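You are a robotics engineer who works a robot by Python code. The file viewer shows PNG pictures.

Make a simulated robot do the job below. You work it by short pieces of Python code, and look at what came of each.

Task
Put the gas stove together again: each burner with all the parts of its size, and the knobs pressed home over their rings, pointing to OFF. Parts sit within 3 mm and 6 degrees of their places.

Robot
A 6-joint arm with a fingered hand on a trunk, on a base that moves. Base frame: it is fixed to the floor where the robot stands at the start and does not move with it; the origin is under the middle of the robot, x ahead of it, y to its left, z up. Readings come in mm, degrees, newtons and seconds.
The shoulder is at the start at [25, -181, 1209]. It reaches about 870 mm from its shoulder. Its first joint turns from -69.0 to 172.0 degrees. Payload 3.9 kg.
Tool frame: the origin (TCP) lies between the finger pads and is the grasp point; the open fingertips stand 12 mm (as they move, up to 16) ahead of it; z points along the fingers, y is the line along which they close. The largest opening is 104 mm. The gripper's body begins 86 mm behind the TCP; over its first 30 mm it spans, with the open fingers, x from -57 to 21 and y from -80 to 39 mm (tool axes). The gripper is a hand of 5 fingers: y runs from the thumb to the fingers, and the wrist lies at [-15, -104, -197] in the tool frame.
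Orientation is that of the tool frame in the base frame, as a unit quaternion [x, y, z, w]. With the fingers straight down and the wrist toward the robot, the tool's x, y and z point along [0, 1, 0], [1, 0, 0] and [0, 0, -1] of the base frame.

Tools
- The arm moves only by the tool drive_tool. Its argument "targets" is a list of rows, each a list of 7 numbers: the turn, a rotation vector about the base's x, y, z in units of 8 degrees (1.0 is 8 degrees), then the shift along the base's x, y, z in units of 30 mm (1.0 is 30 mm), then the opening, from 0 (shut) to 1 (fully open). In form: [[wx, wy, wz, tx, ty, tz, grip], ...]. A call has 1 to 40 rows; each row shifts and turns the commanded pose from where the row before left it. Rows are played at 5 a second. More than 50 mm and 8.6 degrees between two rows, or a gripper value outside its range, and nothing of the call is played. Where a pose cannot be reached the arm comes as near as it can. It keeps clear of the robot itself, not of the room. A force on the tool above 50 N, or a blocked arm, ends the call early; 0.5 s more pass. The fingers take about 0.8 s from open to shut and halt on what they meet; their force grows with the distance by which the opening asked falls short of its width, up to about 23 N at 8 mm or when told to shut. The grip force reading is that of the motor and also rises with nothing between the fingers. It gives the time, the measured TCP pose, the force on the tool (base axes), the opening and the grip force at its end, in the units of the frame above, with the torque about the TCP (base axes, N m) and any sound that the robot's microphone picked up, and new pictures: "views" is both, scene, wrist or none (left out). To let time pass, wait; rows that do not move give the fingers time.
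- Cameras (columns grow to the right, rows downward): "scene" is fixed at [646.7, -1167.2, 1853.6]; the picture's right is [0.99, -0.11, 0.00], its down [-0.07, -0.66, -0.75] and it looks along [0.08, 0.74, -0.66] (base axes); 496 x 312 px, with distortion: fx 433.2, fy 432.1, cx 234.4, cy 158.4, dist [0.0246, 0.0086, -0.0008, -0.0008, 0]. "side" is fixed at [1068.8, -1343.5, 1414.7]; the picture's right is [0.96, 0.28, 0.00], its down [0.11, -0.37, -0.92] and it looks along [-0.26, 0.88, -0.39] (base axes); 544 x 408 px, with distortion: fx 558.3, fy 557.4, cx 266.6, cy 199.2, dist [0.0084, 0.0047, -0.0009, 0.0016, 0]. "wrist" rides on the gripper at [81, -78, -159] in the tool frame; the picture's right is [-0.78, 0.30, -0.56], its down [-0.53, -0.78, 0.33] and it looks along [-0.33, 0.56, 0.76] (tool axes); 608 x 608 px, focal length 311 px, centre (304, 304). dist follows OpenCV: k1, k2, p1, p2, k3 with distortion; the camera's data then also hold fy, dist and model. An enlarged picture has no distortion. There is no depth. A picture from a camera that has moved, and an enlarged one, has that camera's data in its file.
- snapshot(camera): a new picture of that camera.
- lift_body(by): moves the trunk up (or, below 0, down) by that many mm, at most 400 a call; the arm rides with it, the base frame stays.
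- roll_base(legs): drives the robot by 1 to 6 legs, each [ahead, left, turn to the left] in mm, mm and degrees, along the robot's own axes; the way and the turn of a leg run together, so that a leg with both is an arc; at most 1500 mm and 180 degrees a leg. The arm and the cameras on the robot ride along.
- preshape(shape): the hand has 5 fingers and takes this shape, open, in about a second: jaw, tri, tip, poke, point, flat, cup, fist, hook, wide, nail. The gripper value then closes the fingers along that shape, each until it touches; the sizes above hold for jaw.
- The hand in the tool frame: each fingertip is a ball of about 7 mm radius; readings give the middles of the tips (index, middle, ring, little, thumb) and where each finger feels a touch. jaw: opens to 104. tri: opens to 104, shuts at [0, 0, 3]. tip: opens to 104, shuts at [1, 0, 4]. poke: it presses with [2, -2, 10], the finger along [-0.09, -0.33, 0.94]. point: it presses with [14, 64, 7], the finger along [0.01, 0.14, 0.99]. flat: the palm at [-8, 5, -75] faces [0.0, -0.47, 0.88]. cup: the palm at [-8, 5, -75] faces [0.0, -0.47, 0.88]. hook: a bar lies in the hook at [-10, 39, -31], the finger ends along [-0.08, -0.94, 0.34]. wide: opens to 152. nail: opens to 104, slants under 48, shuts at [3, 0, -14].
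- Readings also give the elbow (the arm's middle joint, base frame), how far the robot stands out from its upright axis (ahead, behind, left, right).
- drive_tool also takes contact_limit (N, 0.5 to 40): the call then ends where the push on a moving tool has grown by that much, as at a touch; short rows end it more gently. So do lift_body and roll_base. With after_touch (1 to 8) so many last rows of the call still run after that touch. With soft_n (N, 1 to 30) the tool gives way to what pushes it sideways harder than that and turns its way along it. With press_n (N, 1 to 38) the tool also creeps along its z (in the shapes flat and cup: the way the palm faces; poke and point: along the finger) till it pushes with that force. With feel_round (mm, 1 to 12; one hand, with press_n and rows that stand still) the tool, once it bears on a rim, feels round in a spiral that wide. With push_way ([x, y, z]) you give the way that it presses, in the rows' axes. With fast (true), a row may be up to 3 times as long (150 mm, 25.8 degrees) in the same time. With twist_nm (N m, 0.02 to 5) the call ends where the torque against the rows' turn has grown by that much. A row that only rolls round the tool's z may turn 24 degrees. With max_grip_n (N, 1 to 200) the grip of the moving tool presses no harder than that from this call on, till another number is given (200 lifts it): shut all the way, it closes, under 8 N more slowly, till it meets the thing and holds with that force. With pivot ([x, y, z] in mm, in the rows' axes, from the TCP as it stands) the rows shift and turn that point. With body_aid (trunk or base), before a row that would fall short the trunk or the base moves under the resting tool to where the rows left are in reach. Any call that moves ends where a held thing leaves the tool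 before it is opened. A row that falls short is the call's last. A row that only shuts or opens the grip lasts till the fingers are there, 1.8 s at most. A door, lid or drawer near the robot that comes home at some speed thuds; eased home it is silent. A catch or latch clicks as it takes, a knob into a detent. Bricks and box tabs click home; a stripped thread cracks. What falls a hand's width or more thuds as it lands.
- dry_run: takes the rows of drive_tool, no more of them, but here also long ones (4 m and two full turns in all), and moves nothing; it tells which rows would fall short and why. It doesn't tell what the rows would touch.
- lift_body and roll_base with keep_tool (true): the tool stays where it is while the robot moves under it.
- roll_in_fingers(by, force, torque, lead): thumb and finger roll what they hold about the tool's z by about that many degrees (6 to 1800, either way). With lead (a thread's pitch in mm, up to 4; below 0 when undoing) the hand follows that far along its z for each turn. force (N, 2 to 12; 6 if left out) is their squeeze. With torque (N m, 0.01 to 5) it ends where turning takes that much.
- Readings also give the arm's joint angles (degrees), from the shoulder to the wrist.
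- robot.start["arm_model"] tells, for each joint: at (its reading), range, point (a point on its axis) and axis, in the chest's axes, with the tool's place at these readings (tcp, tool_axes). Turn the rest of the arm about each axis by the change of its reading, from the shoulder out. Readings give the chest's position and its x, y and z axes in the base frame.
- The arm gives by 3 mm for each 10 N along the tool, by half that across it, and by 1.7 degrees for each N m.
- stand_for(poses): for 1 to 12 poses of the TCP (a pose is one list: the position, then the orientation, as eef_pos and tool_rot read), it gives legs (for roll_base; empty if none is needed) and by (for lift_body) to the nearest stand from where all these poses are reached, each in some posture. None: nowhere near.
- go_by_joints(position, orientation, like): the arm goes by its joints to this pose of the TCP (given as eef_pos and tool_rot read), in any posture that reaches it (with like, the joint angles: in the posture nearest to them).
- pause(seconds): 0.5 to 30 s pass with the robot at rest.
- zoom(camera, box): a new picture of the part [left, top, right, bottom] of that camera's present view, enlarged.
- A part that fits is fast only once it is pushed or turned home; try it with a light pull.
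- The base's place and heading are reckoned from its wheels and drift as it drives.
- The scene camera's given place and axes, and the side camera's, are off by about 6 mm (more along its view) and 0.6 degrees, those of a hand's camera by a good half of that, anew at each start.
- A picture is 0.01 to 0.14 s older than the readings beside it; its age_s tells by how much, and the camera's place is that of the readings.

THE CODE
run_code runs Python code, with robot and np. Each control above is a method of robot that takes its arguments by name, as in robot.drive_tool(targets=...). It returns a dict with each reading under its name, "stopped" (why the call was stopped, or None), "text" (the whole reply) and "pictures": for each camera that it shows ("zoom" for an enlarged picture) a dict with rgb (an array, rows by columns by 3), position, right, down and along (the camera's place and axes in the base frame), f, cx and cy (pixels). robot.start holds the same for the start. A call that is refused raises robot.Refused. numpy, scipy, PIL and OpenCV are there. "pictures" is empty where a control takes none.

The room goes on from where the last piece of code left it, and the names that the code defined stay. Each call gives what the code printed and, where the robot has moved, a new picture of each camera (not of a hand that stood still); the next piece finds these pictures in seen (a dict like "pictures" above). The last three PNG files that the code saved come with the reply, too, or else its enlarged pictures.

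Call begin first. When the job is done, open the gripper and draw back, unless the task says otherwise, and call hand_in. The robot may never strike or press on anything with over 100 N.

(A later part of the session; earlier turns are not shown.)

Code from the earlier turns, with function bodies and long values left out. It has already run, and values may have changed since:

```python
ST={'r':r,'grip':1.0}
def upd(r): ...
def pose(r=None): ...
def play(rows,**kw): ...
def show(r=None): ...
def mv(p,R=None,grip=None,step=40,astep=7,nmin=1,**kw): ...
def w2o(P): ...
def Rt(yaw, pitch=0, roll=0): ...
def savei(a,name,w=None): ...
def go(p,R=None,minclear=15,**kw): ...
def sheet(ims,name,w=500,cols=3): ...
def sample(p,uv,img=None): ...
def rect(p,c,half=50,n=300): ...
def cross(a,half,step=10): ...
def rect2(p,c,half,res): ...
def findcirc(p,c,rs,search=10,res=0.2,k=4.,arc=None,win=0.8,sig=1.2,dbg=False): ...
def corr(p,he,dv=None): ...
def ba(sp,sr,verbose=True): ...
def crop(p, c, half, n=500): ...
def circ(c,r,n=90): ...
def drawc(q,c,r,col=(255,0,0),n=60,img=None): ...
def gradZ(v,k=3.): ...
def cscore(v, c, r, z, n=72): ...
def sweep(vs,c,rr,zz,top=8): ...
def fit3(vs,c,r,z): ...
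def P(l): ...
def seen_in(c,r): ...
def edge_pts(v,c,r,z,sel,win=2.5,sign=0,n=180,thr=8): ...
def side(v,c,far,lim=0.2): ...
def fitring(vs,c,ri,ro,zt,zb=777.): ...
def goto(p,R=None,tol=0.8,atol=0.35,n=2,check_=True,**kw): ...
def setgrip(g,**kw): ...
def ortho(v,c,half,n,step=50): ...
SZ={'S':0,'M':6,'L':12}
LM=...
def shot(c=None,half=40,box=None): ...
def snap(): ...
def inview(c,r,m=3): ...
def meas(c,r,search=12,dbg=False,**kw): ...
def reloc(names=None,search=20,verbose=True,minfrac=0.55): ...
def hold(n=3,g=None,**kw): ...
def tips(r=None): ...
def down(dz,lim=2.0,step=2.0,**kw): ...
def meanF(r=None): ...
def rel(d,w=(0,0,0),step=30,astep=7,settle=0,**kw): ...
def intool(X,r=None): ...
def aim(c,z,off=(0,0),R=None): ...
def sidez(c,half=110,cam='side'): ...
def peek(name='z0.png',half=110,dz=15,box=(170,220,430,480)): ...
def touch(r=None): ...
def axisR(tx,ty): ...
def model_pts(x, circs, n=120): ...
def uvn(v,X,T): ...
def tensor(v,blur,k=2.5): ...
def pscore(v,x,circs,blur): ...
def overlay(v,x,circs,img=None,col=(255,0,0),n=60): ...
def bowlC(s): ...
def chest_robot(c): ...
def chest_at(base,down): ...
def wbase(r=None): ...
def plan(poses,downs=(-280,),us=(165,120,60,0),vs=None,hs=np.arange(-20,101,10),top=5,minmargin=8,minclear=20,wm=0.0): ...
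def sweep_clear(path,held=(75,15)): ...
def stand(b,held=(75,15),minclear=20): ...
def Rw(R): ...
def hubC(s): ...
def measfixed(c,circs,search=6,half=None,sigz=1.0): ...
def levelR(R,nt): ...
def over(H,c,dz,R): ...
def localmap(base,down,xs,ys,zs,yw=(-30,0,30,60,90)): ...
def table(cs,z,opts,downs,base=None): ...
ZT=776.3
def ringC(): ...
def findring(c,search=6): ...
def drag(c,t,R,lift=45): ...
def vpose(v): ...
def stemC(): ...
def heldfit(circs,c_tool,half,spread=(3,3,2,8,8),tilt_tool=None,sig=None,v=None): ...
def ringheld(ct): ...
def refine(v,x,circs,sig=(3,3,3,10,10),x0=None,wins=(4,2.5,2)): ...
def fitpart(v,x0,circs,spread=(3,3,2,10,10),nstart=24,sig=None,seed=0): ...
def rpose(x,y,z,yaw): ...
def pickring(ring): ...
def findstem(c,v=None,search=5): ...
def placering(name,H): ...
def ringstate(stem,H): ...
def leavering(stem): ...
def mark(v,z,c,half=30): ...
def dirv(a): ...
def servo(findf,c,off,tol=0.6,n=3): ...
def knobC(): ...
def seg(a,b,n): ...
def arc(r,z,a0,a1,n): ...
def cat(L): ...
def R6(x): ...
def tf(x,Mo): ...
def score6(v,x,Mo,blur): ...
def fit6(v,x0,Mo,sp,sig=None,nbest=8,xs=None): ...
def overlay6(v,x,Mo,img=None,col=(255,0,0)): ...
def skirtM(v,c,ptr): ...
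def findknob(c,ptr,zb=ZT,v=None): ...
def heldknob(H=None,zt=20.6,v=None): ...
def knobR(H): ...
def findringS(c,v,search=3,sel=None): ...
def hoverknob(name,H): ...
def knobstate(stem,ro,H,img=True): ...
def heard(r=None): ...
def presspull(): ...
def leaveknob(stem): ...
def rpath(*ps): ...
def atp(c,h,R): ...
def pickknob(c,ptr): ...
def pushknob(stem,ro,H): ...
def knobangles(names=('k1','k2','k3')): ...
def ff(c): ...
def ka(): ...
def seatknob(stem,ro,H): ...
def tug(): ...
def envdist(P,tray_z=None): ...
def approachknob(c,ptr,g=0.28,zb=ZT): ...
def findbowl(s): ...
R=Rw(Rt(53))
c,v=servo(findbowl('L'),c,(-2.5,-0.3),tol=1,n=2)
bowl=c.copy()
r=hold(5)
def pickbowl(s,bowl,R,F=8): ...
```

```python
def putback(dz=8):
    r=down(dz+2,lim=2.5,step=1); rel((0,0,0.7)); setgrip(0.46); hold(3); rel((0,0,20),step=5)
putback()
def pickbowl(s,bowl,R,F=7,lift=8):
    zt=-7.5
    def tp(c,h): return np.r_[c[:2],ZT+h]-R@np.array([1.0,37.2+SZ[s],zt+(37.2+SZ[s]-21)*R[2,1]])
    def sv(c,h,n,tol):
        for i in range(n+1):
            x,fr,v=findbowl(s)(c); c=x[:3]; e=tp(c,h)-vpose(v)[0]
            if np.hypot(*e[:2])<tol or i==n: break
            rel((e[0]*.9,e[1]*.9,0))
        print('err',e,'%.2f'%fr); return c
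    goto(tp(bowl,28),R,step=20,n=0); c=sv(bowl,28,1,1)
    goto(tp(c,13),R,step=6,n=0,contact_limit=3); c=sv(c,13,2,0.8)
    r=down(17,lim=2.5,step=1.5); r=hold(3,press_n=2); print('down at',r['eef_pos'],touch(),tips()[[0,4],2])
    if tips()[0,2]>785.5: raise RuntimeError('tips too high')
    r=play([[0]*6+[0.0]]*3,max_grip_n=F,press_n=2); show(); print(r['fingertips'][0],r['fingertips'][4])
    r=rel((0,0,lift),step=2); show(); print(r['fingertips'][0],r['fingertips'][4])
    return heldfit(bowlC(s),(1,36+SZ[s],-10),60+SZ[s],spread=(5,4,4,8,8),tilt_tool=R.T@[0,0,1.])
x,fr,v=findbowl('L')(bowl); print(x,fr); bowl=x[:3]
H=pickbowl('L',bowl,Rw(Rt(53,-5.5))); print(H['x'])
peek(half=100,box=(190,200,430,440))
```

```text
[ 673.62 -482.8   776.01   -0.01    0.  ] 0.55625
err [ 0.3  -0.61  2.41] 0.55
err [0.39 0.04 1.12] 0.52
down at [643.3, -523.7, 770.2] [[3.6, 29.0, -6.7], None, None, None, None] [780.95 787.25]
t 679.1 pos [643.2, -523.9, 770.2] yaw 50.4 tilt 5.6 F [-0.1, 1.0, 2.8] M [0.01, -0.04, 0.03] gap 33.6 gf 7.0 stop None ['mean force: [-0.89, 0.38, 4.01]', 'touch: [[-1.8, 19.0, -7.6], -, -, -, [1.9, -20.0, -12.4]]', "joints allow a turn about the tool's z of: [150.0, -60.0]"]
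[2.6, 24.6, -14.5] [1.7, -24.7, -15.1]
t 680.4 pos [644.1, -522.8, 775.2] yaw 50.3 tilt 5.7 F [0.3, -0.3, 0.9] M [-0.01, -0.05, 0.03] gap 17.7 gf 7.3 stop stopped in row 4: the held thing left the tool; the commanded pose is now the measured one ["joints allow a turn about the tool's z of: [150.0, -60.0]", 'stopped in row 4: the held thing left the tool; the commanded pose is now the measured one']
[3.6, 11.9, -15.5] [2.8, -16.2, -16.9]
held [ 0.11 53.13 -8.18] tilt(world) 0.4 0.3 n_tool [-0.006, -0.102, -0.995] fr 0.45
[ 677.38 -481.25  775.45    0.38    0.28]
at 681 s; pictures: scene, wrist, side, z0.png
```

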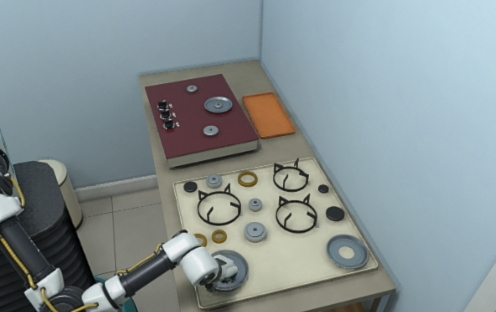

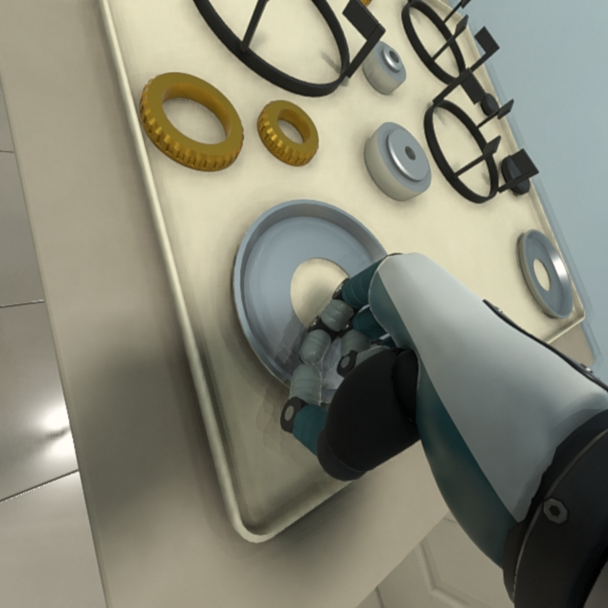

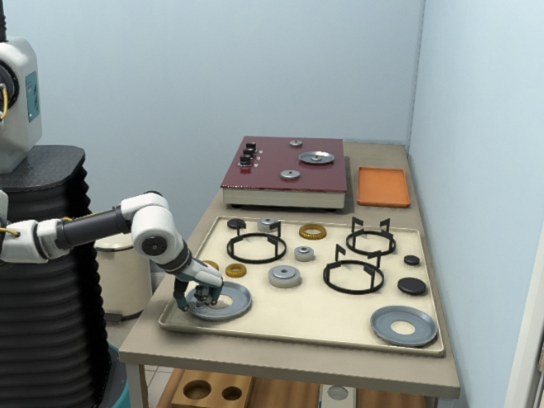

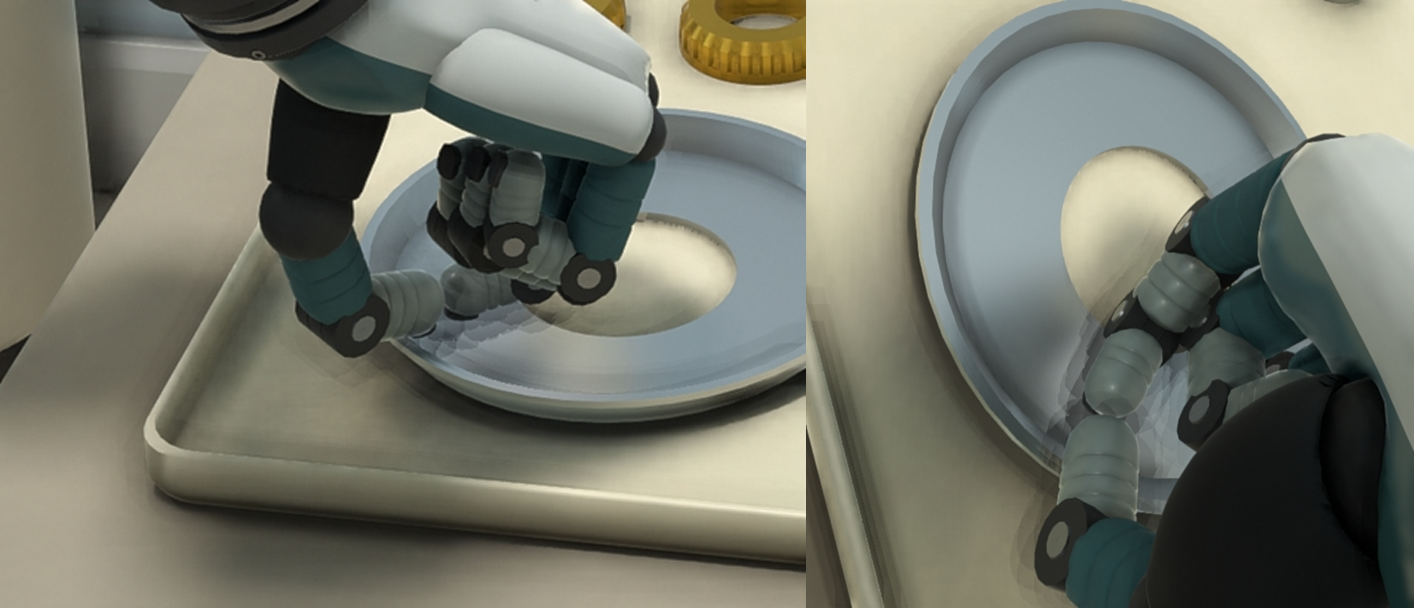

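```python
rel((0,0,14),step=4); setgrip(0.46); hold(4); rel((0,0,12))
def gripbowl(s,bowl,R,F=7,press=3,sgn=1):
    zt=-7.5; yo=sgn*(37.2+SZ[s])
    def tp(c,h): return np.r_[c[:2],ZT+h]-R@np.array([1.0,yo,zt+(yo-sgn*21)*R[2,1]])
    def sv(c,h,n,tol):
        for i in range(n+1):
            x,fr,v=findbowl(s)(c); c=x[:3]; e=tp(c,h)-vpose(v)[0]
            if np.hypot(*e[:2])<tol or i==n: break
            rel((e[0]*.9,e[1]*.9,0))
        print('err',e,'%.2f'%fr); return c
    goto(tp(bowl,28),R,step=20,n=0); c=sv(bowl,28,1,1)
    goto(tp(c,13),R,step=6,n=0,contact_limit=3); c=sv(c,13,2,0.8)
    r=down(17,lim=2.5,step=1.5); r=hold(3,press_n=press); print('down at',r['eef_pos'],touch(),tips()[[0,4],2])
    if tips()[[0,4],2].min()>785.5: raise RuntimeError('tips too high')
    r=play([[0]*6+[0.0]]*3,max_grip_n=F,press_n=press); logc(r); return c
def logc(r): print('z',r['eef_pos'][2],'gap',r['finger_gap'],'gf',r['grasp_force'],'idx',r['fingertips'][0],'th',r['fingertips'][4],'touch',touch(r),r['stopped'])
x,fr,v=findbowl('L')(bowl); bowl=x[:3]
bowl=gripbowl('L',bowl,Rw(Rt(53,-3)),F=11,press=4)
for i in range(9):
    r=rel((0,0,1.2)); logc(r)
    if r['stopped']: break
H=heldfit(bowlC('L'),(1,48,-10),72,spread=(5,4,4,8,8),tilt_tool=pose()[1].T@[0,0,1.]); print(H['x'])
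peek(half=100,box=(190,200,430,440))
```

```text
err [-0.06 -1.38  2.44] 0.54
err [-0.31  0.1   2.9 ] 0.50
down at [647.6, -520.4, 769.1] [[4.4, 27.3, -5.8], None, None, None, None] [781.36 783.91]
z 767.3 gap 34.2 gf 11.2 idx [2.2, 24.1, -14.4] th [2.5, -25.1, -14.7] touch [[0.1, 19.2, -8.7], None, None, None, [1.9, -19.8, -16.8]] None
z 767.6 gap 33.8 gf 10.5 idx [2.2, 24.1, -14.4] th [2.5, -25.1, -14.7] touch [[-0.5, 19.2, -8.0], None, None, None, [2.0, -20.0, -14.9]] None
z 767.8 gap 33.8 gf 11.1 idx [2.2, 24.1, -14.4] th [2.5, -25.1, -14.7] touch [[-1.1, 19.4, -9.0], None, None, None, [2.3, -19.3, -14.9]] None
z 769.0 gap 33.4 gf 11.2 idx [2.2, 24.1, -14.4] th [2.5, -25.1, -14.7] touch [[-0.9, 19.4, -8.2], None, None, None, [2.3, -19.5, -14.4]] None
z 770.6 gap 33.5 gf 10.8 idx [2.2, 24.1, -14.4] th [2.5, -25.1, -14.7] touch [[-1.3, 18.6, -7.9], None, None, None, [2.6, -18.9, -14.7]] None
z 772.1 gap 33.4 gf 10.2 idx [2.2, 24.1, -14.4] th [2.5, -25.1, -14.7] touch [[-1.4, 19.5, -8.1], None, None, None, [1.3, -18.1, -15.2]] None
z 772.3 gap 33.1 gf 11.0 idx [2.0, 23.8, -13.6] th [2.0, -23.9, -15.1] touch [[-2.1, 18.4, -6.9], None, None, None, [1.5, -19.1, -15.7]] None
z 773.8 gap 33.0 gf 11.0 idx [2.0, 23.8, -13.6] th [2.0, -23.9, -15.1] touch [[-1.8, 18.9, -7.6], None, None, None, [2.0, -19.3, -15.9]] None
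z 776.5 gap 32.7 gf 11.3 idx [2.0, 23.8, -13.6] th [0.9, -24.1, -15.7] touch [[-2.5, 19.3, -7.0], None, None, None, [1.3, -18.7, -15.1]] None
z 777.7 gap 32.4 gf 10.8 idx [2.0, 23.8, -13.6] th [0.9, -24.1, -15.7] touch [[-2.3, 19.0, -7.2], None, None, None, [0.9, -18.9, -14.4]] None
held [ 0.89 48.15 -7.83] tilt(world) -4.2 1.5 n_tool [0.02, 0.018, -1.0] fr 0.51
[ 678.05 -481.5   781.51   -4.18    1.49]
at 700 s; pictures: scene, wrist, side, z0.png
```

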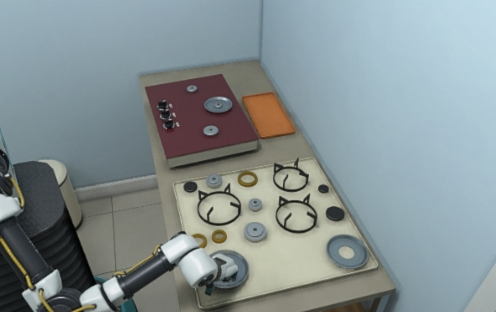

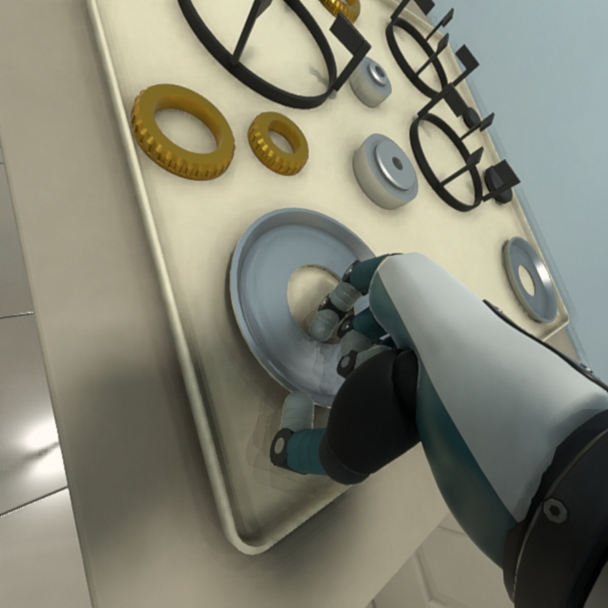

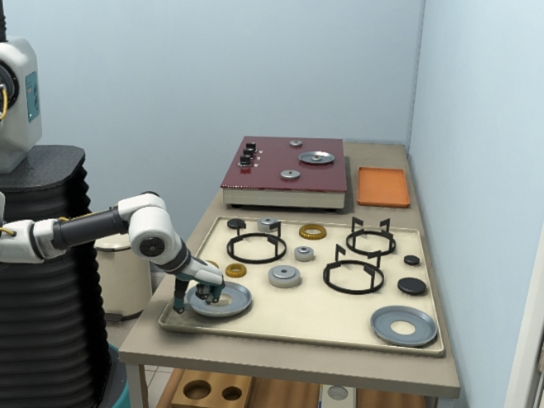

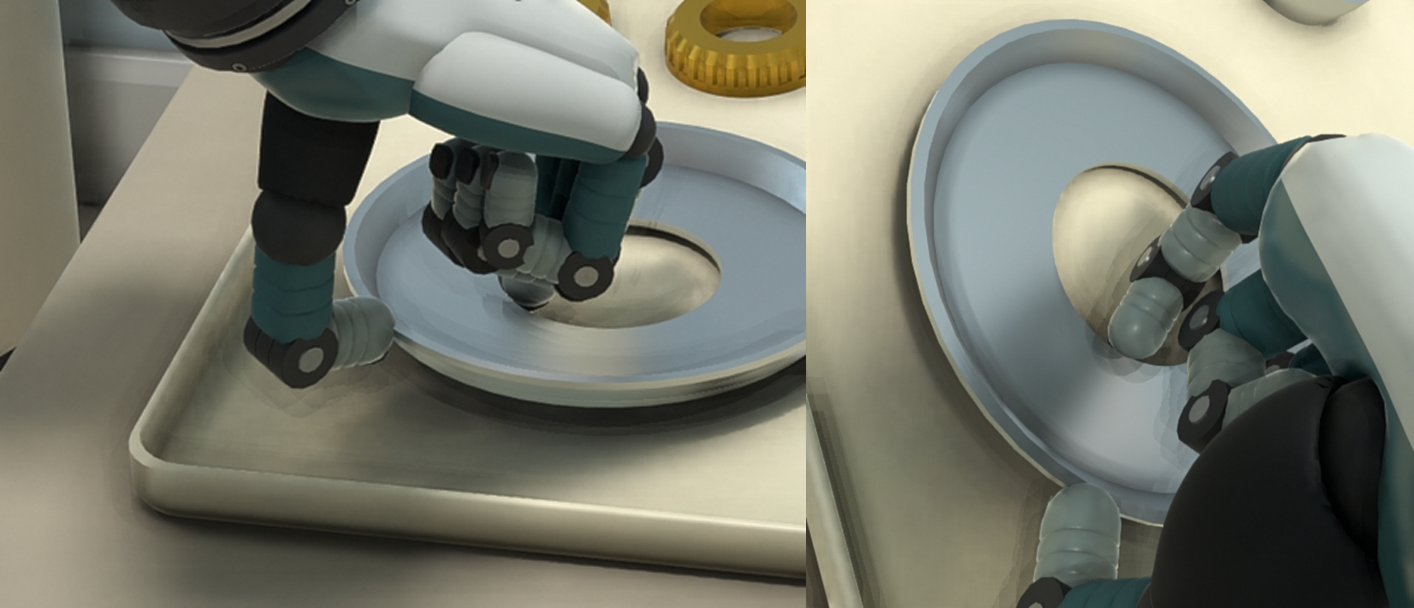

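```python
putback(9); x,fr,v=findbowl('L')(bowl); bowl=x[:3]; print(x,fr)
bowl=gripbowl('L',bowl,Rw(Rt(53,3)),F=11,press=4,sgn=-1)
for i in range(8):
    r=rel((0,0,1.5)); logc(r)
    if r['stopped']: break
H=heldfit(bowlC('L'),(1,-48,-10),72,spread=(5,4,4,8,8),tilt_tool=pose()[1].T@[0,0,1.]); print(H['x'])
peek(half=100,box=(140,280,420,560))
```

```text
[ 678.32 -482.12  775.81   -0.      0.  ] 0.54375
err [-0.49  0.64  0.62] 0.60
err [ 0.56 -0.18  1.21] 0.55
down at [711.7, -445.9, 768.9] [None, None, None, None, [-2.8, -25.8, -6.0]] [784.59 780.51]
z 767.6 gap 31.9 gf 11.0 idx [2.1, 23.2, -13.0] th [2.0, -25.3, -14.4] touch [[2.2, 19.2, -15.9], None, None, None, [0.2, -21.0, -9.0]] None
z 767.7 gap 31.9 gf 11.1 idx [2.1, 23.2, -13.0] th [2.0, -25.3, -14.4] touch [[1.8, 18.8, -14.6], None, None, None, [0.5, -20.3, -8.4]] None
z 769.7 gap 32.1 gf 11.1 idx [2.1, 23.2, -13.0] th [1.9, -26.4, -14.3] touch [[1.3, 18.1, -15.0], None, None, None, [0.1, -19.6, -8.8]] None
z 771.5 gap 32.0 gf 10.4 idx [2.5, 22.1, -14.3] th [1.7, -26.4, -13.8] touch [[2.3, 17.8, -14.7], None, None, None, [0.6, -20.3, -9.1]] None
z 772.1 gap 31.2 gf 11.3 idx [2.5, 22.1, -14.3] th [1.7, -26.4, -13.8] touch [[2.0, 18.2, -15.9], None, None, None, [0.8, -20.4, -9.2]] None
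z 773.4 gap 31.1 gf 10.9 idx [2.5, 22.1, -14.3] th [2.2, -25.4, -15.1] touch [[2.7, 18.0, -15.2], None, None, None, [1.5, -19.4, -8.8]] None
z 775.5 gap 30.1 gf 10.9 idx [1.8, 21.0, -13.8] th [2.3, -23.6, -14.7] touch [[1.4, 18.1, -16.3], None, None, None, [1.1, -19.1, -9.3]] None
z 777.8 gap 30.2 gf 10.9 idx [1.8, 21.0, -13.8] th [2.3, -23.6, -14.7] touch [[2.5, 17.8, -16.0], None, None, None, [0.9, -18.4, -9.9]] None
z 777.6 gap 29.8 gf 10.9 idx [1.8, 21.0, -13.8] th [2.3, -23.6, -14.7] touch [[1.6, 18.0, -16.7], None, None, None, [1.3, -18.1, -9.7]] None
held [  2.12 -46.7   -8.9 ] tilt(world) 5.1 -4.2 n_tool [-0.006, -0.07, -0.998] fr 0.54
[ 679.66 -479.21  783.61    5.13   -4.24]
at 720 s; pictures: scene, wrist, side, z0.png
```

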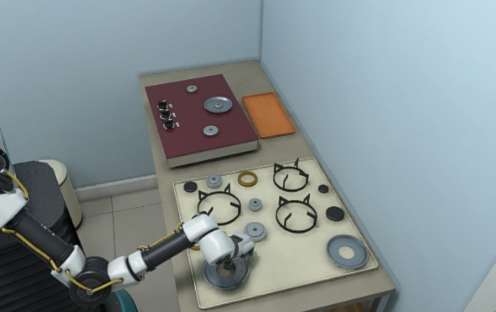

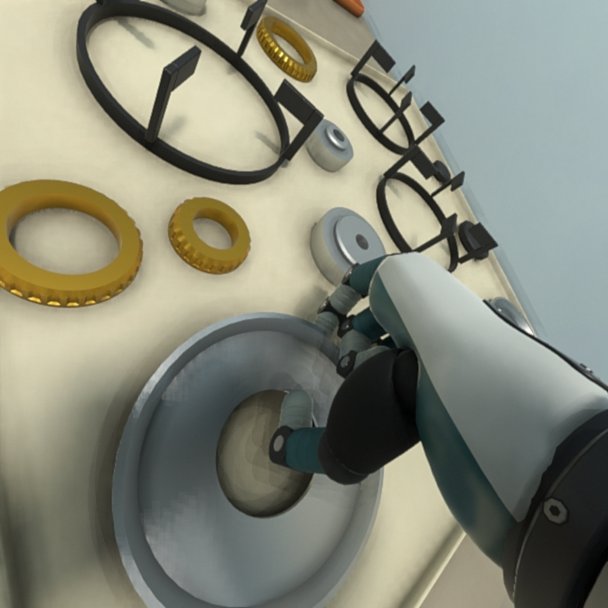

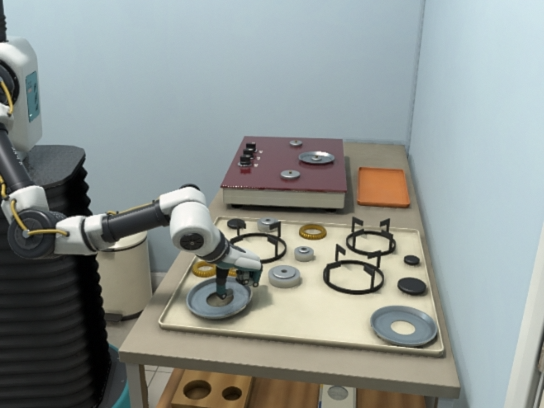

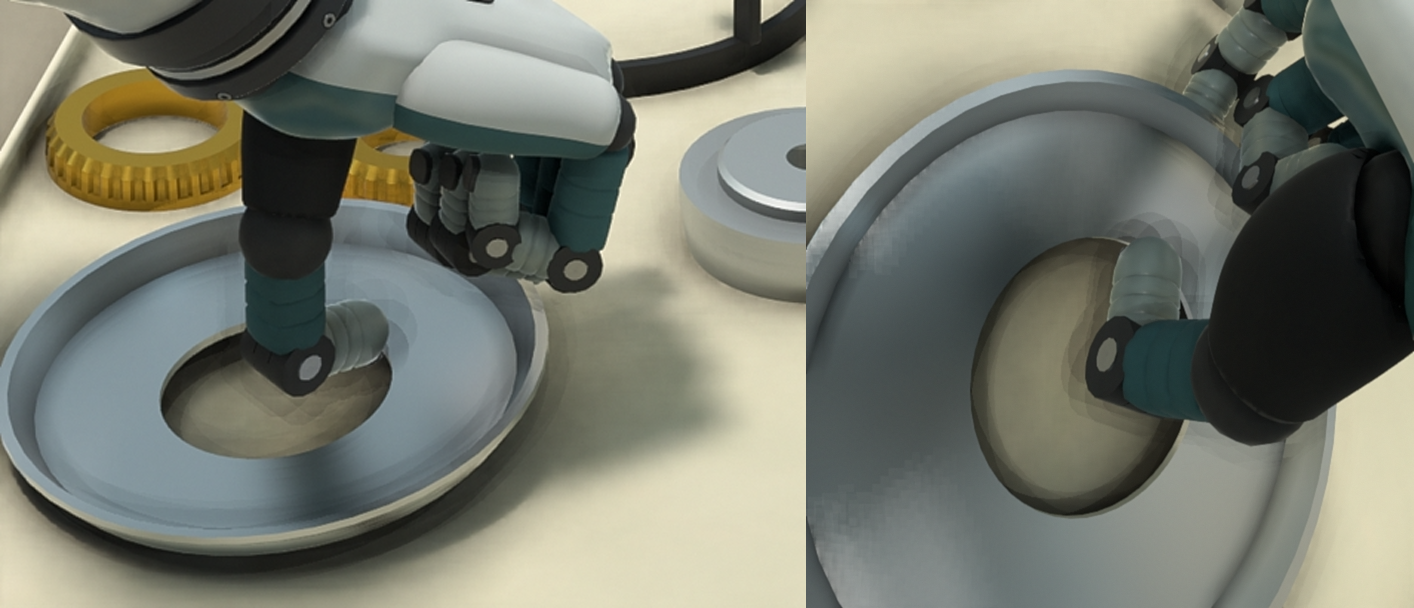

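```python
putback(11); x,fr,v=findbowl('L')(bowl); bowl=x[:3]; print(x,fr)
bowl=gripbowl('L',bowl,Rw(Rt(53,6.3)),F=11,press=5,sgn=-1)
for i in range(9):
    r=rel((0,0,1.8)); logc(r)
    if r['stopped']: break
H=heldfit(bowlC('L'),(1,-48,-10),72,spread=(5,4,4,8,8),tilt_tool=pose()[1].T@[0,0,1.]); print(H['x'])
peek(half=100,box=(140,280,420,560))
```

```text
[ 679.35 -480.89  776.69   -0.      0.  ] 0.5541666666666667
err [ 0.78 -0.36  0.87] 0.57
err [ 0.3  -0.18  2.13] 0.57
down at [715.7, -443.8, 771.8] [None, None, None, None, [-2.1, -32.6, -5.8]] [789.4  782.39]
z 769.6 gap 33.2 gf 11.7 idx [1.8, 23.1, -14.2] th [1.7, -26.0, -15.3] touch [[1.4, 18.6, -12.8], None, None, None, [-1.7, -21.3, -7.3]] None
z 770.1 gap 32.8 gf 11.0 idx [1.8, 23.1, -14.2] th [1.0, -25.7, -14.5] touch [[1.9, 18.4, -11.7], None, None, None, [-2.8, -19.3, -6.4]] None
z 770.5 gap 32.1 gf 11.2 idx [1.8, 23.1, -14.2] th [2.1, -26.5, -13.9] touch [[1.9, 18.9, -11.6], None, None, None, [-1.9, -19.7, -6.0]] None
z 774.7 gap 31.8 gf 10.7 idx [1.6, 21.7, -14.1] th [2.1, -26.5, -13.9] touch [[1.0, 18.2, -9.9], None, None, None, [-1.9, -21.2, -5.9]] None
z 775.4 gap 31.7 gf 11.3 idx [1.6, 21.7, -14.1] th [2.1, -26.5, -13.9] touch [[1.4, 18.1, -9.5], None, None, None, [-1.8, -19.7, -6.1]] None
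z 777.1 gap 32.3 gf 11.0 idx [2.0, 22.9, -13.2] th [2.2, -25.0, -15.2] touch [[-0.5, 20.7, -9.1], None, None, None, [-1.3, -19.1, -7.6]] None
z 778.6 gap 12.7 gf 0.0 idx [4.0, 10.5, -14.1] th [3.3, -16.0, -14.7] touch None stopped in row 1: the held thing left the tool; the commanded pose is now the measured one
held [  2.04 -54.6   -4.3 ] tilt(world) 0.0 -0.0 n_tool [0.0, 0.114, -0.994] fr 0.52
[ 676.44 -482.62  776.89    0.04   -0.04]
at 740 s; pictures: scene, wrist, side, z0.png
```

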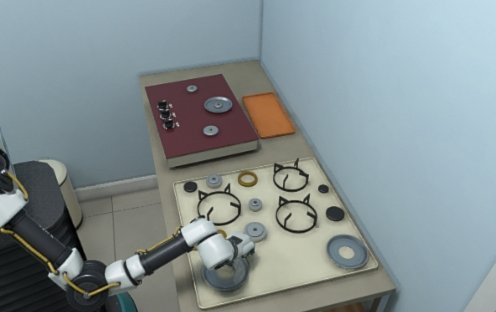

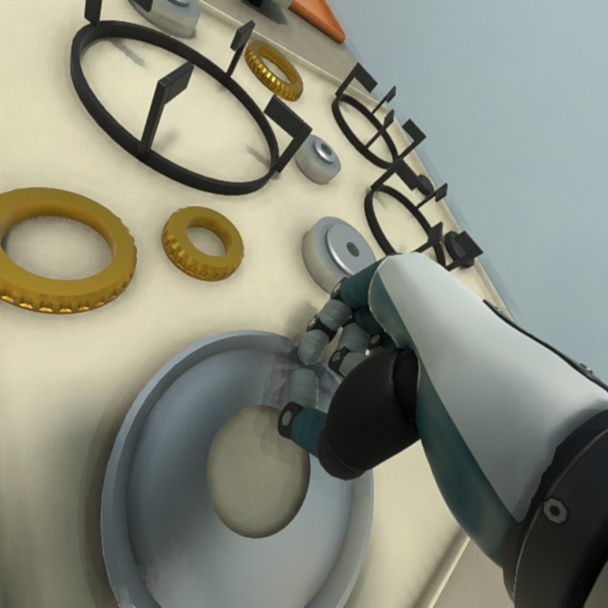

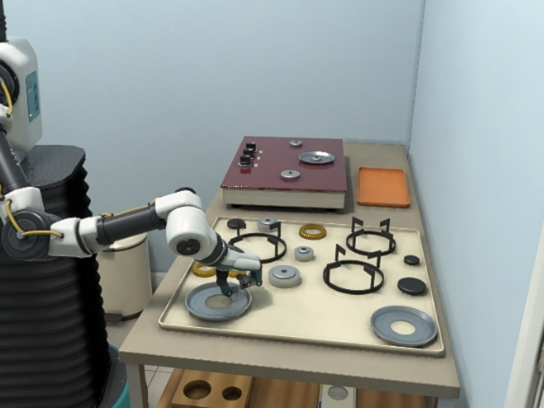

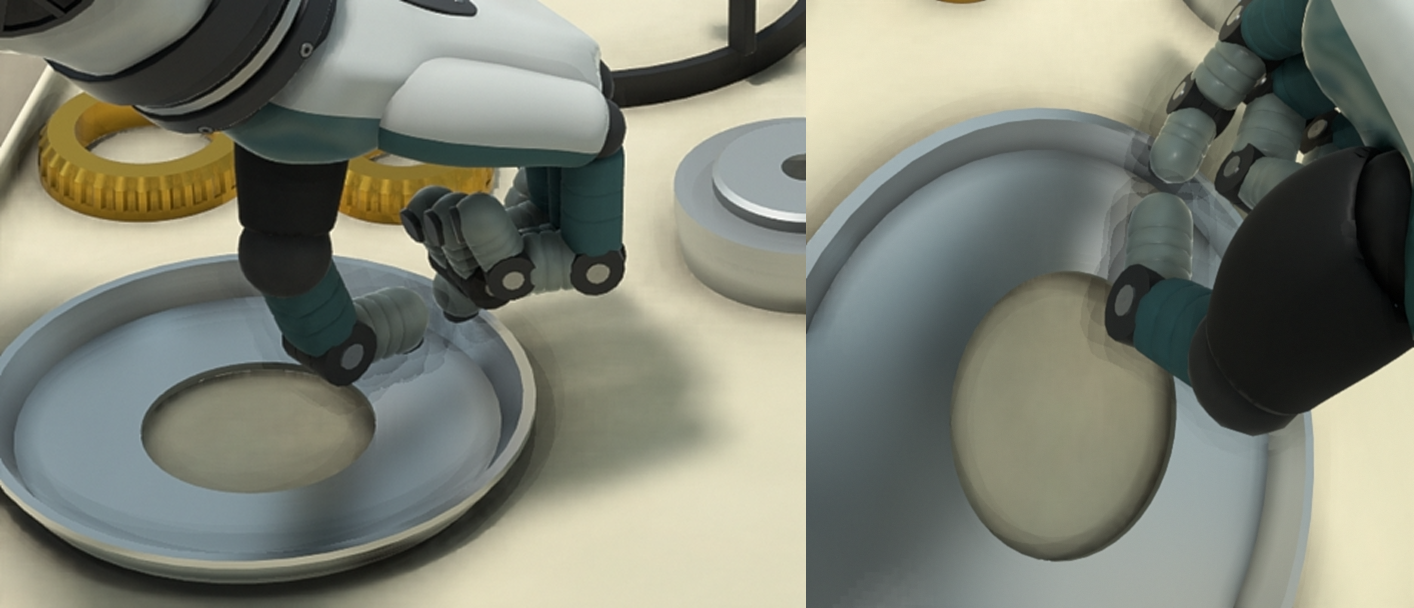

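```python
rel((0,0,45),step=10); upd(robot.preshape(shape='tri')); ST['grip']=1; setgrip(0.22); r=hold(5); print(r['finger_gap'],r['fingertips'])
def griprim(s,bowl,R,F=12):
    yo=-(53.0+SZ[s])
    def tp(c,h): return np.r_[c[:2],ZT+h]-R@np.array([-0.3,yo,0])*[1,1,0]+[0,0,11.3]
    def sv(c,h,n,tol):
        for i in range(n+1):
            x,fr,v=findbowl(s)(c); c=x[:3]; e=tp(c,h)-vpose(v)[0]
            if np.hypot(*e[:2])<tol or i==n: break
            rel((e[0]*.9,e[1]*.9,0))
        print('err',e,'%.2f'%fr); return c
    goto(tp(bowl,28),R,step=20,n=0); c=sv(bowl,28,1,1)
    goto(tp(c,7),R,step=6,n=0,contact_limit=3); c=sv(c,7,1,1)
    r=down(11,lim=2.5,step=1.2); print('down at',r['eef_pos'],touch(),tips()[[0,1,4],2])
    if tips()[[0,1],2].min()>786.5: raise RuntimeError('tips too high')
    r=play([[0]*6+[0.0]]*2,max_grip_n=F); logt(r); return c
def logt(r): print('z',r['eef_pos'][2],'F',r['wrist_force'],'gap',r['finger_gap'],'gf',r['grasp_force'],[r['fingertips'][i] for i in (0,1,4)],'touch',[t for t in (touch(r) or []) if t],r['stopped'])
x,fr,v=findbowl('L')(bowl); bowl=x[:3]; print(x,fr)
R=Rw(Rt(53)); bowl=griprim('L',bowl,R)
for i in range(4):
    r=rel((0,0,4),step=2); logt(r)
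    if r['stopped']: break
H=heldfit(bowlC('L'),(0,-62,18),75,spread=(5,4,6,8,8),tilt_tool=np.array([0,-0.13,-1.])); print(H['x'])
peek(half=100,box=(120,300,420,600))
```

```text
21.1 [[8.2, 17.8, 4.1], [-9.1, 18.1, 3.8], [-24.9, -6.9, -56.0], [-36.3, -8.3, -61.8], [0.0, -19.1, 2.4]]
[ 676.46 -484.69  776.38   -0.     -0.  ] 0.6604166666666667
err [0.23 0.84 0.86] 0.61
err [-0.19 -0.15 -0.27] 0.61
down at [718.5, -433.7, 789.1] None [785.12 785.35 787.  ]
z 790.3 F [0.7, 0.0, 2.6] gap 0.0 gf 8.7 [[7.4, 5.5, 3.9], [-8.5, 5.3, 5.0], [0.5, -7.5, 2.3]] touch [[7.3, -0.2, 4.4], [-9.6, 0.2, 4.9], [-0.2, -3.0, 6.2]] None
z 794.8 F [-1.4, 0.7, 1.7] gap 0.0 gf 5.4 [[8.0, 4.6, 2.6], [-9.4, 2.5, 3.2], [-0.4, -5.2, 2.4]] touch [] None
z 796.5 F [-0.2, 0.0, -0.9] gap 0.0 gf 12.0 [[7.7, 4.0, 3.9], [-8.3, 1.2, 2.8], [0.7, -3.0, 2.0]] touch [] None
z 801.5 F [-0.3, 0.2, 0.7] gap 0.0 gf 12.6 [[8.8, 4.5, 3.5], [-8.3, 1.2, 2.8], [1.2, -2.2, 0.7]] touch [] None
z 807.0 F [-1.1, 0.0, 0.5] gap 0.0 gf 11.7 [[8.8, 4.5, 3.5], [-8.3, 1.2, 2.8], [0.7, -1.0, 2.2]] touch [] None
held [ -0.07 -68.47  27.95] tilt(world) -0.1 -0.2 n_tool [0.006, 0.001, -1.0] fr 0.66
[ 672.42 -485.19  777.27   -0.14   -0.18]
at 758 s; pictures: scene, wrist, side, z0.png
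```

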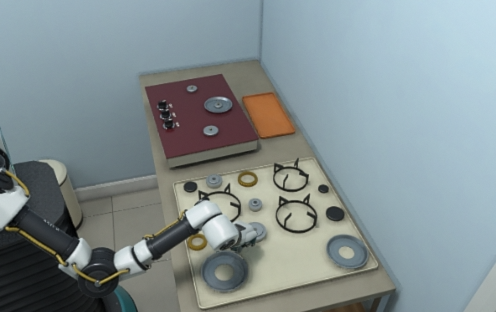

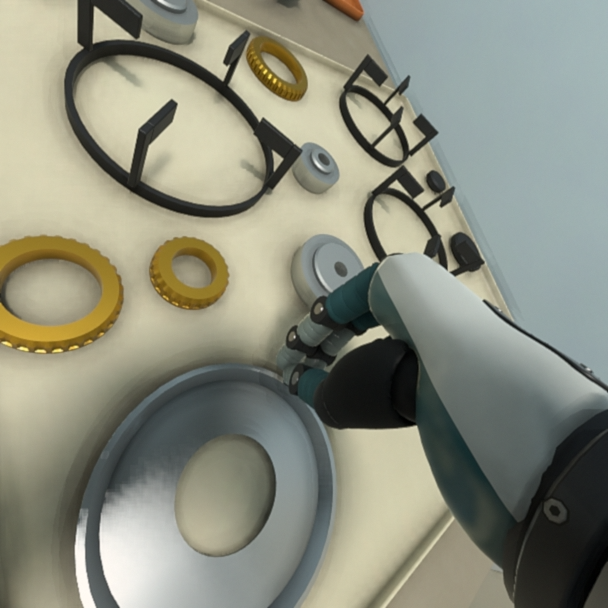

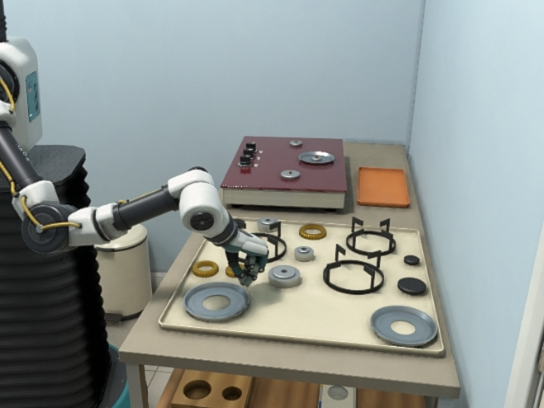

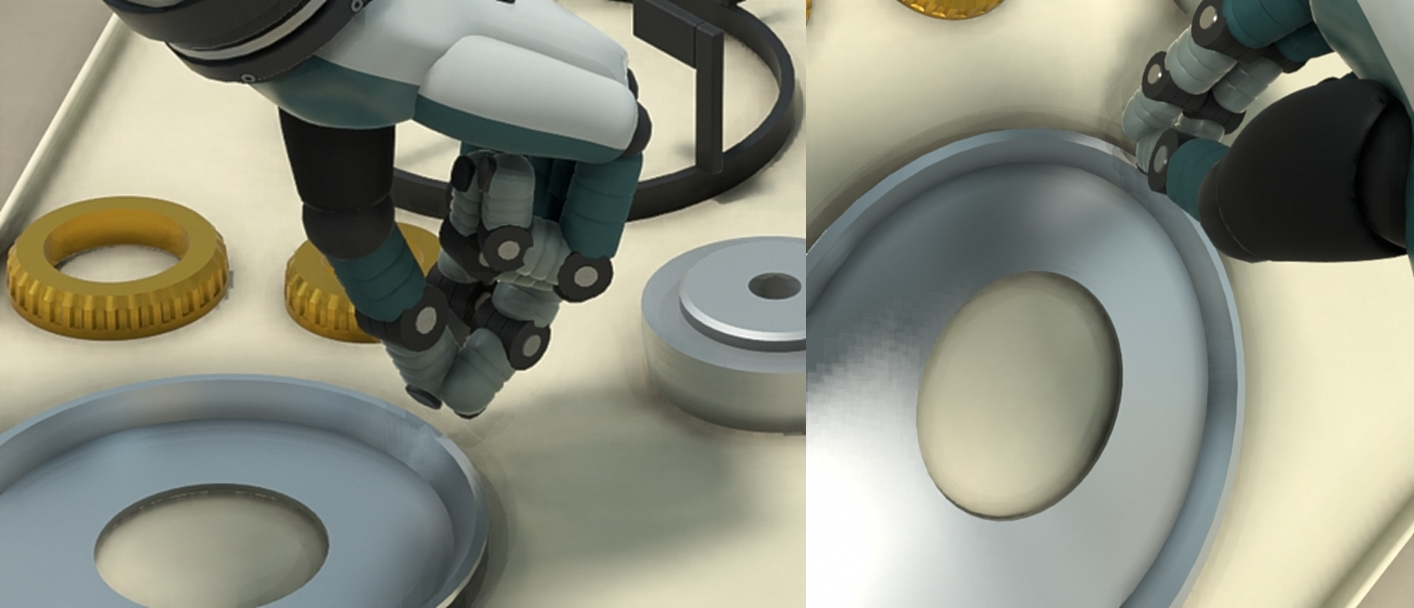

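```python
def griprim(s,bowl,R,F=14,press=5,lift=(5,8,8,8)):
    yo=-(53.3+SZ[s]); setgrip(0.2); hold(3)
    def tp(c,h): return np.r_[c[:2],ZT+h]-R@np.array([-0.3,yo,3.3])*[1,1,0]+[0,0,11.3]
    def sv(c,h,n,tol):
        for i in range(n+1):
            x,fr,v=findbowl(s)(c); c=x[:3]; e=tp(c,h)-vpose(v)[0]
            if np.hypot(*e[:2])<tol or i==n: break
            rel((e[0]*.9,e[1]*.9,0))
        print('err',e,'%.2f'%fr); return c
    goto(tp(bowl,20),R,step=20,n=0); c=sv(bowl,20,1,1)
    goto(tp(c,6),R,step=6,n=0,contact_limit=3); c=sv(c,6,1,1)
    r=down(9,lim=2.5,step=1.2); r=hold(4,press_n=press); print('down at',r['eef_pos'],touch(),tips()[[0,1,4],2])
    setgrip(0.09); r=hold(3,press_n=press); logt(r)
    if tips()[[0,1],2].min()>784: raise RuntimeError('tips too high')
    rows=[[0,0,0,0,0,-0.2/30,0.0]]*3+[[0,0,0,0,0,dz/30,0.0] for dz in lift]
    r=play(rows,max_grip_n=F); logt(r); return c
x,fr,v=findbowl('L')(bowl+[-3,0,0]); bowl=x[:3]; print(x,fr)
R=Rw(Rt(53,-7)); bowl=griprim('L',bowl,R)
H=heldfit(bowlC('L'),(0,-62,22),75,spread=(5,5,10,10,10),tilt_tool=np.array([0,-0.12,-1.])); print(H['x'])
peek(half=100,box=(120,300,420,600))
```

```text
[ 672.39 -485.19  777.42   -0.     -0.01] 0.6395833333333333
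err [ 0.77 -0.12  2.61] 0.64
err [ 0.25 -0.4   0.01] 0.62
down at [717.7, -433.7, 787.3] [[6.6, 19.0, 11.2], None, None, None, None] [781.55 781.06 786.64]
z 787.9 F [-0.9, 0.8, 5.0] gap 9.9 gf 0.1 [[8.3, 12.4, 4.5], [-8.7, 11.8, 4.5], [0.3, -12.5, 2.7]] touch [[5.4, 13.4, 11.1]] None
z 814.2 F [-1.3, 0.0, -0.8] gap 0.1 gf 13.9 [[9.2, 6.1, 3.9], [-8.1, 5.3, 4.1], [-0.2, -6.9, 3.0]] touch [[8.9, -0.4, 4.6], [-7.7, 1.5, 4.3], [0.4, -2.0, 4.2]] None
held [ -1.52 -59.55  31.09] tilt(world) 9.5 -7.4 n_tool [-0.009, -0.328, -0.945] fr 0.55
[ 676.49 -484.57  787.76    9.47   -7.39]
at 771 s; pictures: scene, wrist, side, z0.png
```

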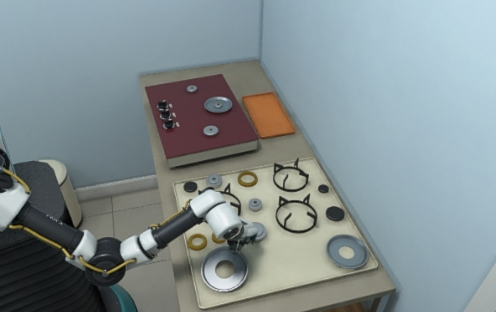

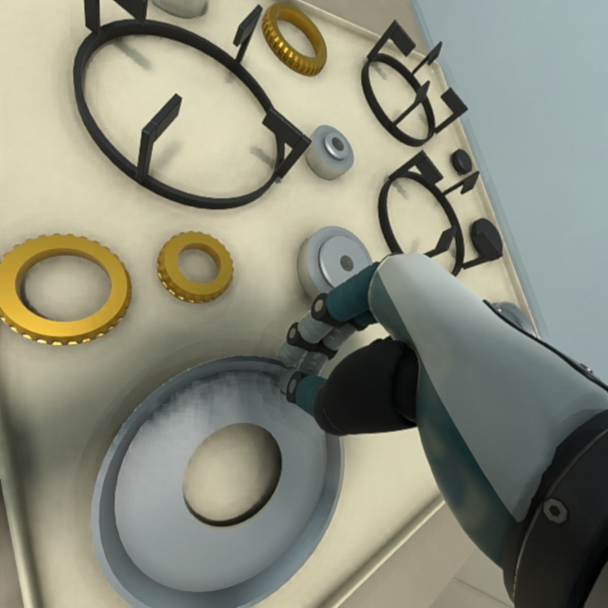

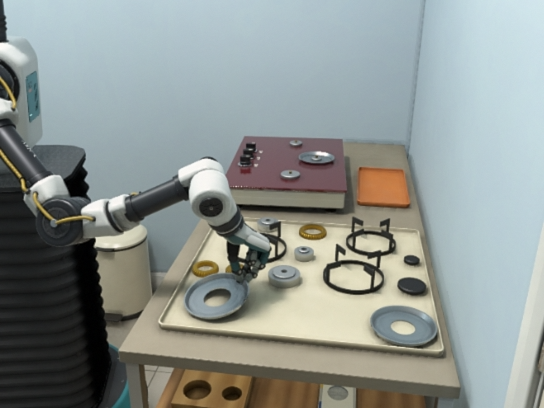

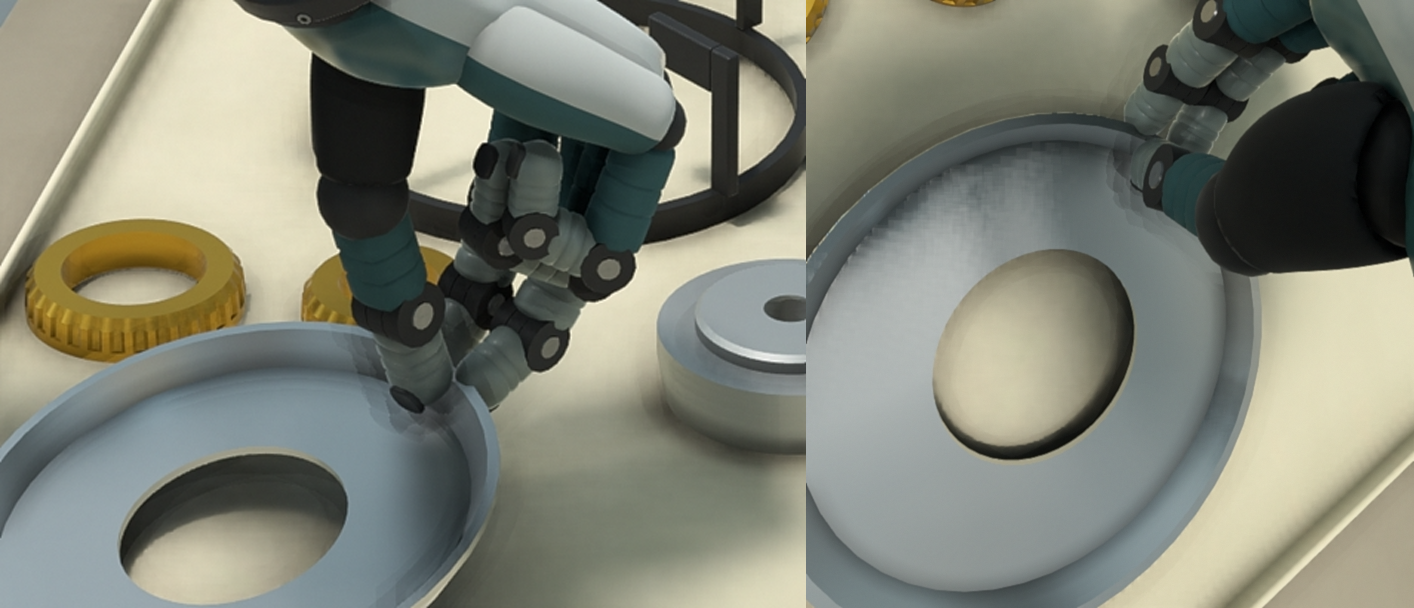

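```python
def rimfit(H,s,sp=(3,3,3,5,5)):
    H=heldfit(bowlC(s),H['ct'],63+SZ[s],spread=sp,tilt_tool=H['nt'],sig=(8,8,8,15,15)); h=(np.array([0,0,4.])-H['ct'])@H['nt']; tl=np.degrees(np.arccos(axisR(*H['x'][3:])[2,2]))
    print('   t',ST['r']['time_s'],'grip height %.1f'%h,'tilt %.1f'%tl,'rel tilt %.1f'%np.degrees(np.arccos(-H['nt'][2])),'lowest %.1f'%(H['x'][2]-(49+SZ[s])*np.sin(np.radians(tl)))); return H
def rimguess(a,s):
    a=np.radians(a); nt=np.array([0,-np.sin(a),-np.cos(a)]); rad=np.array([0,np.cos(a),-np.sin(a)])
    return dict(nt=nt,ct=np.array([-0.5,0,4.])-5.5*nt-(52.5+SZ[s])*rad)
p,R=pose(); r=mv(p+[0,0,14],Rw(Rt(53,-22)),astep=4); logt(r)
H=rimfit(rimguess(35,'L'),'L',(6,6,8,10,10))
r=rel((0,0,10),step=4); logt(r); H=rimfit(H,'L',(5,5,6,8,8))
peek(half=100,dz=-10,box=(120,300,420,600))
```

```text
z 827.5 F [0.8, 0.1, -0.4] gap 0.1 gf 13.6 [[8.7, 6.0, 2.6], [-8.4, 5.4, 3.4], [-0.2, -6.9, 3.0]] touch [[8.7, 0.6, 4.0], [-8.1, -0.1, 4.0], [-0.5, -1.7, 3.1]] None
held [ -1.76 -44.91  50.2 ] tilt(world) 14.4 -11.7 n_tool [0.0, -0.65, -0.76] fr 0.65
   t 772.1 grip height 5.9 tilt 18.5 rel tilt 40.5 lowest 776.7
z 836.9 F [-0.1, 0.2, -0.6] gap 0.1 gf 13.6 [[8.7, 6.3, 3.2], [-8.4, 5.4, 3.4], [0.7, -7.2, 2.2]] touch [[8.9, 1.5, 4.0], [-8.2, 0.2, 3.8], [0.3, -2.0, 3.0]] None
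held [ -1.94 -39.95  54.66] tilt(world) 18.3 -15.9 n_tool [0.01, -0.721, -0.693] fr 0.66
   t 773.1 grip height 6.3 tilt 24.2 rel tilt 46.1 lowest 774.8
at 773 s; pictures: scene, wrist, side, z0.png
```

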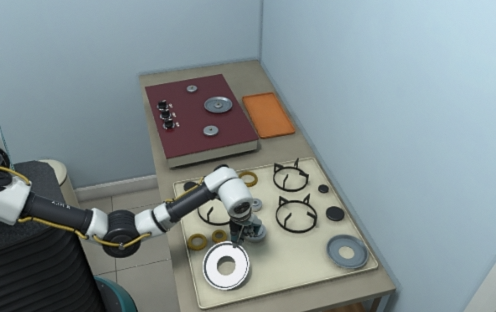

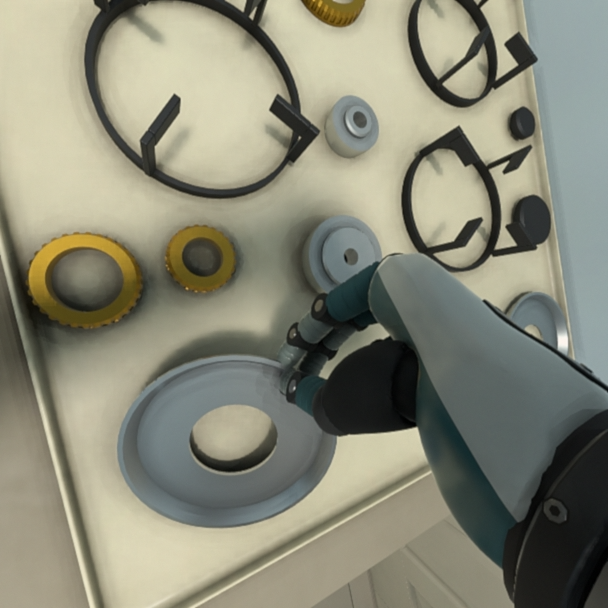

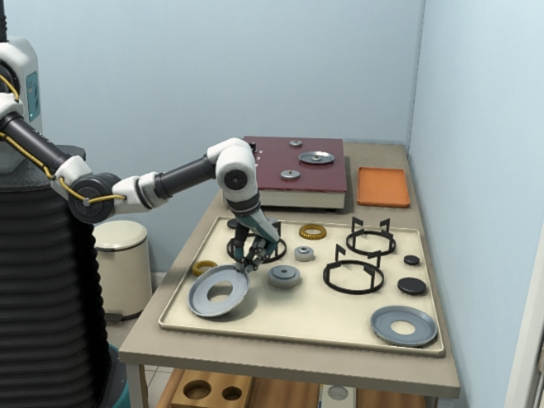

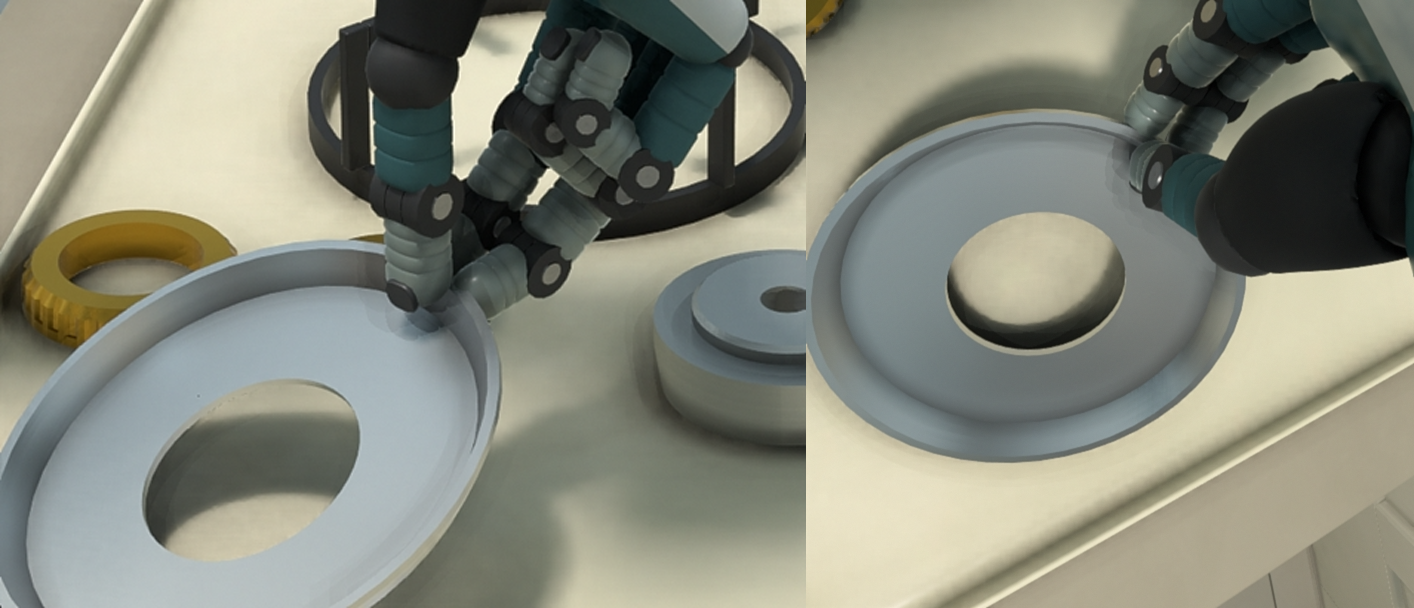

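```python
import inspect, time
show()
```

```text
t 773.1 pos [716.6, -435.0, 836.9] yaw 50.4 tilt 21.8 F [-0.1, 0.2, -0.6] M [0.01, 0.01, -0.01] gap 0.1 gf 13.6 stop None ['touch: [[8.9, 1.5, 4.0], [-8.2, 0.2, 3.8], -, -, [0.3, -2.0, 3.0]]', "joints allow a turn about the tool's z of: [130.0, -30.0]"]
at 773 s; pictures: none, as the robot has not moved
```

```python
for i in range(2):
    r=rel((0,0,5),step=5); logt(r); H=rimfit(H,'L')
snap()
savei(H['v']['rgb'] if 'rgb' in H['v'] else None,'a.png',600)
```

```text
z 842.6 F [0.5, -0.4, -0.1] gap 0.1 gf 13.2 [[8.7, 6.3, 3.2], [-8.4, 5.4, 3.4], [1.2, -8.1, 2.9]] touch [[8.4, 1.5, 4.0], [-7.0, 0.0, 4.5], [0.0, -3.2, 3.1]] None
held [ -0.43 -37.5   56.44] tilt(world) 19.4 -18.5 n_tool [0.036, -0.75, -0.66] fr 0.65
   t 773.7 grip height 6.5 tilt 26.8 rel tilt 48.7 lowest 775.7
z 846.4 F [0.3, -0.5, -0.6] gap 0.1 gf 13.7 [[8.7, 6.3, 3.2], [-8.4, 5.4, 3.4], [1.2, -8.1, 2.9]] touch [[9.3, 0.6, 4.5], [-8.3, 0.0, 6.2], [0.1, -3.1, 3.8]] None
held [ -0.45 -35.69  57.79] tilt(world) 20.6 -20.1 n_tool [0.04, -0.772, -0.635] fr 0.68
   t 774.3 grip height 6.6 tilt 28.7 rel tilt 50.6 lowest 775.6
at 774 s; pictures: scene, wrist, side, a.png
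```

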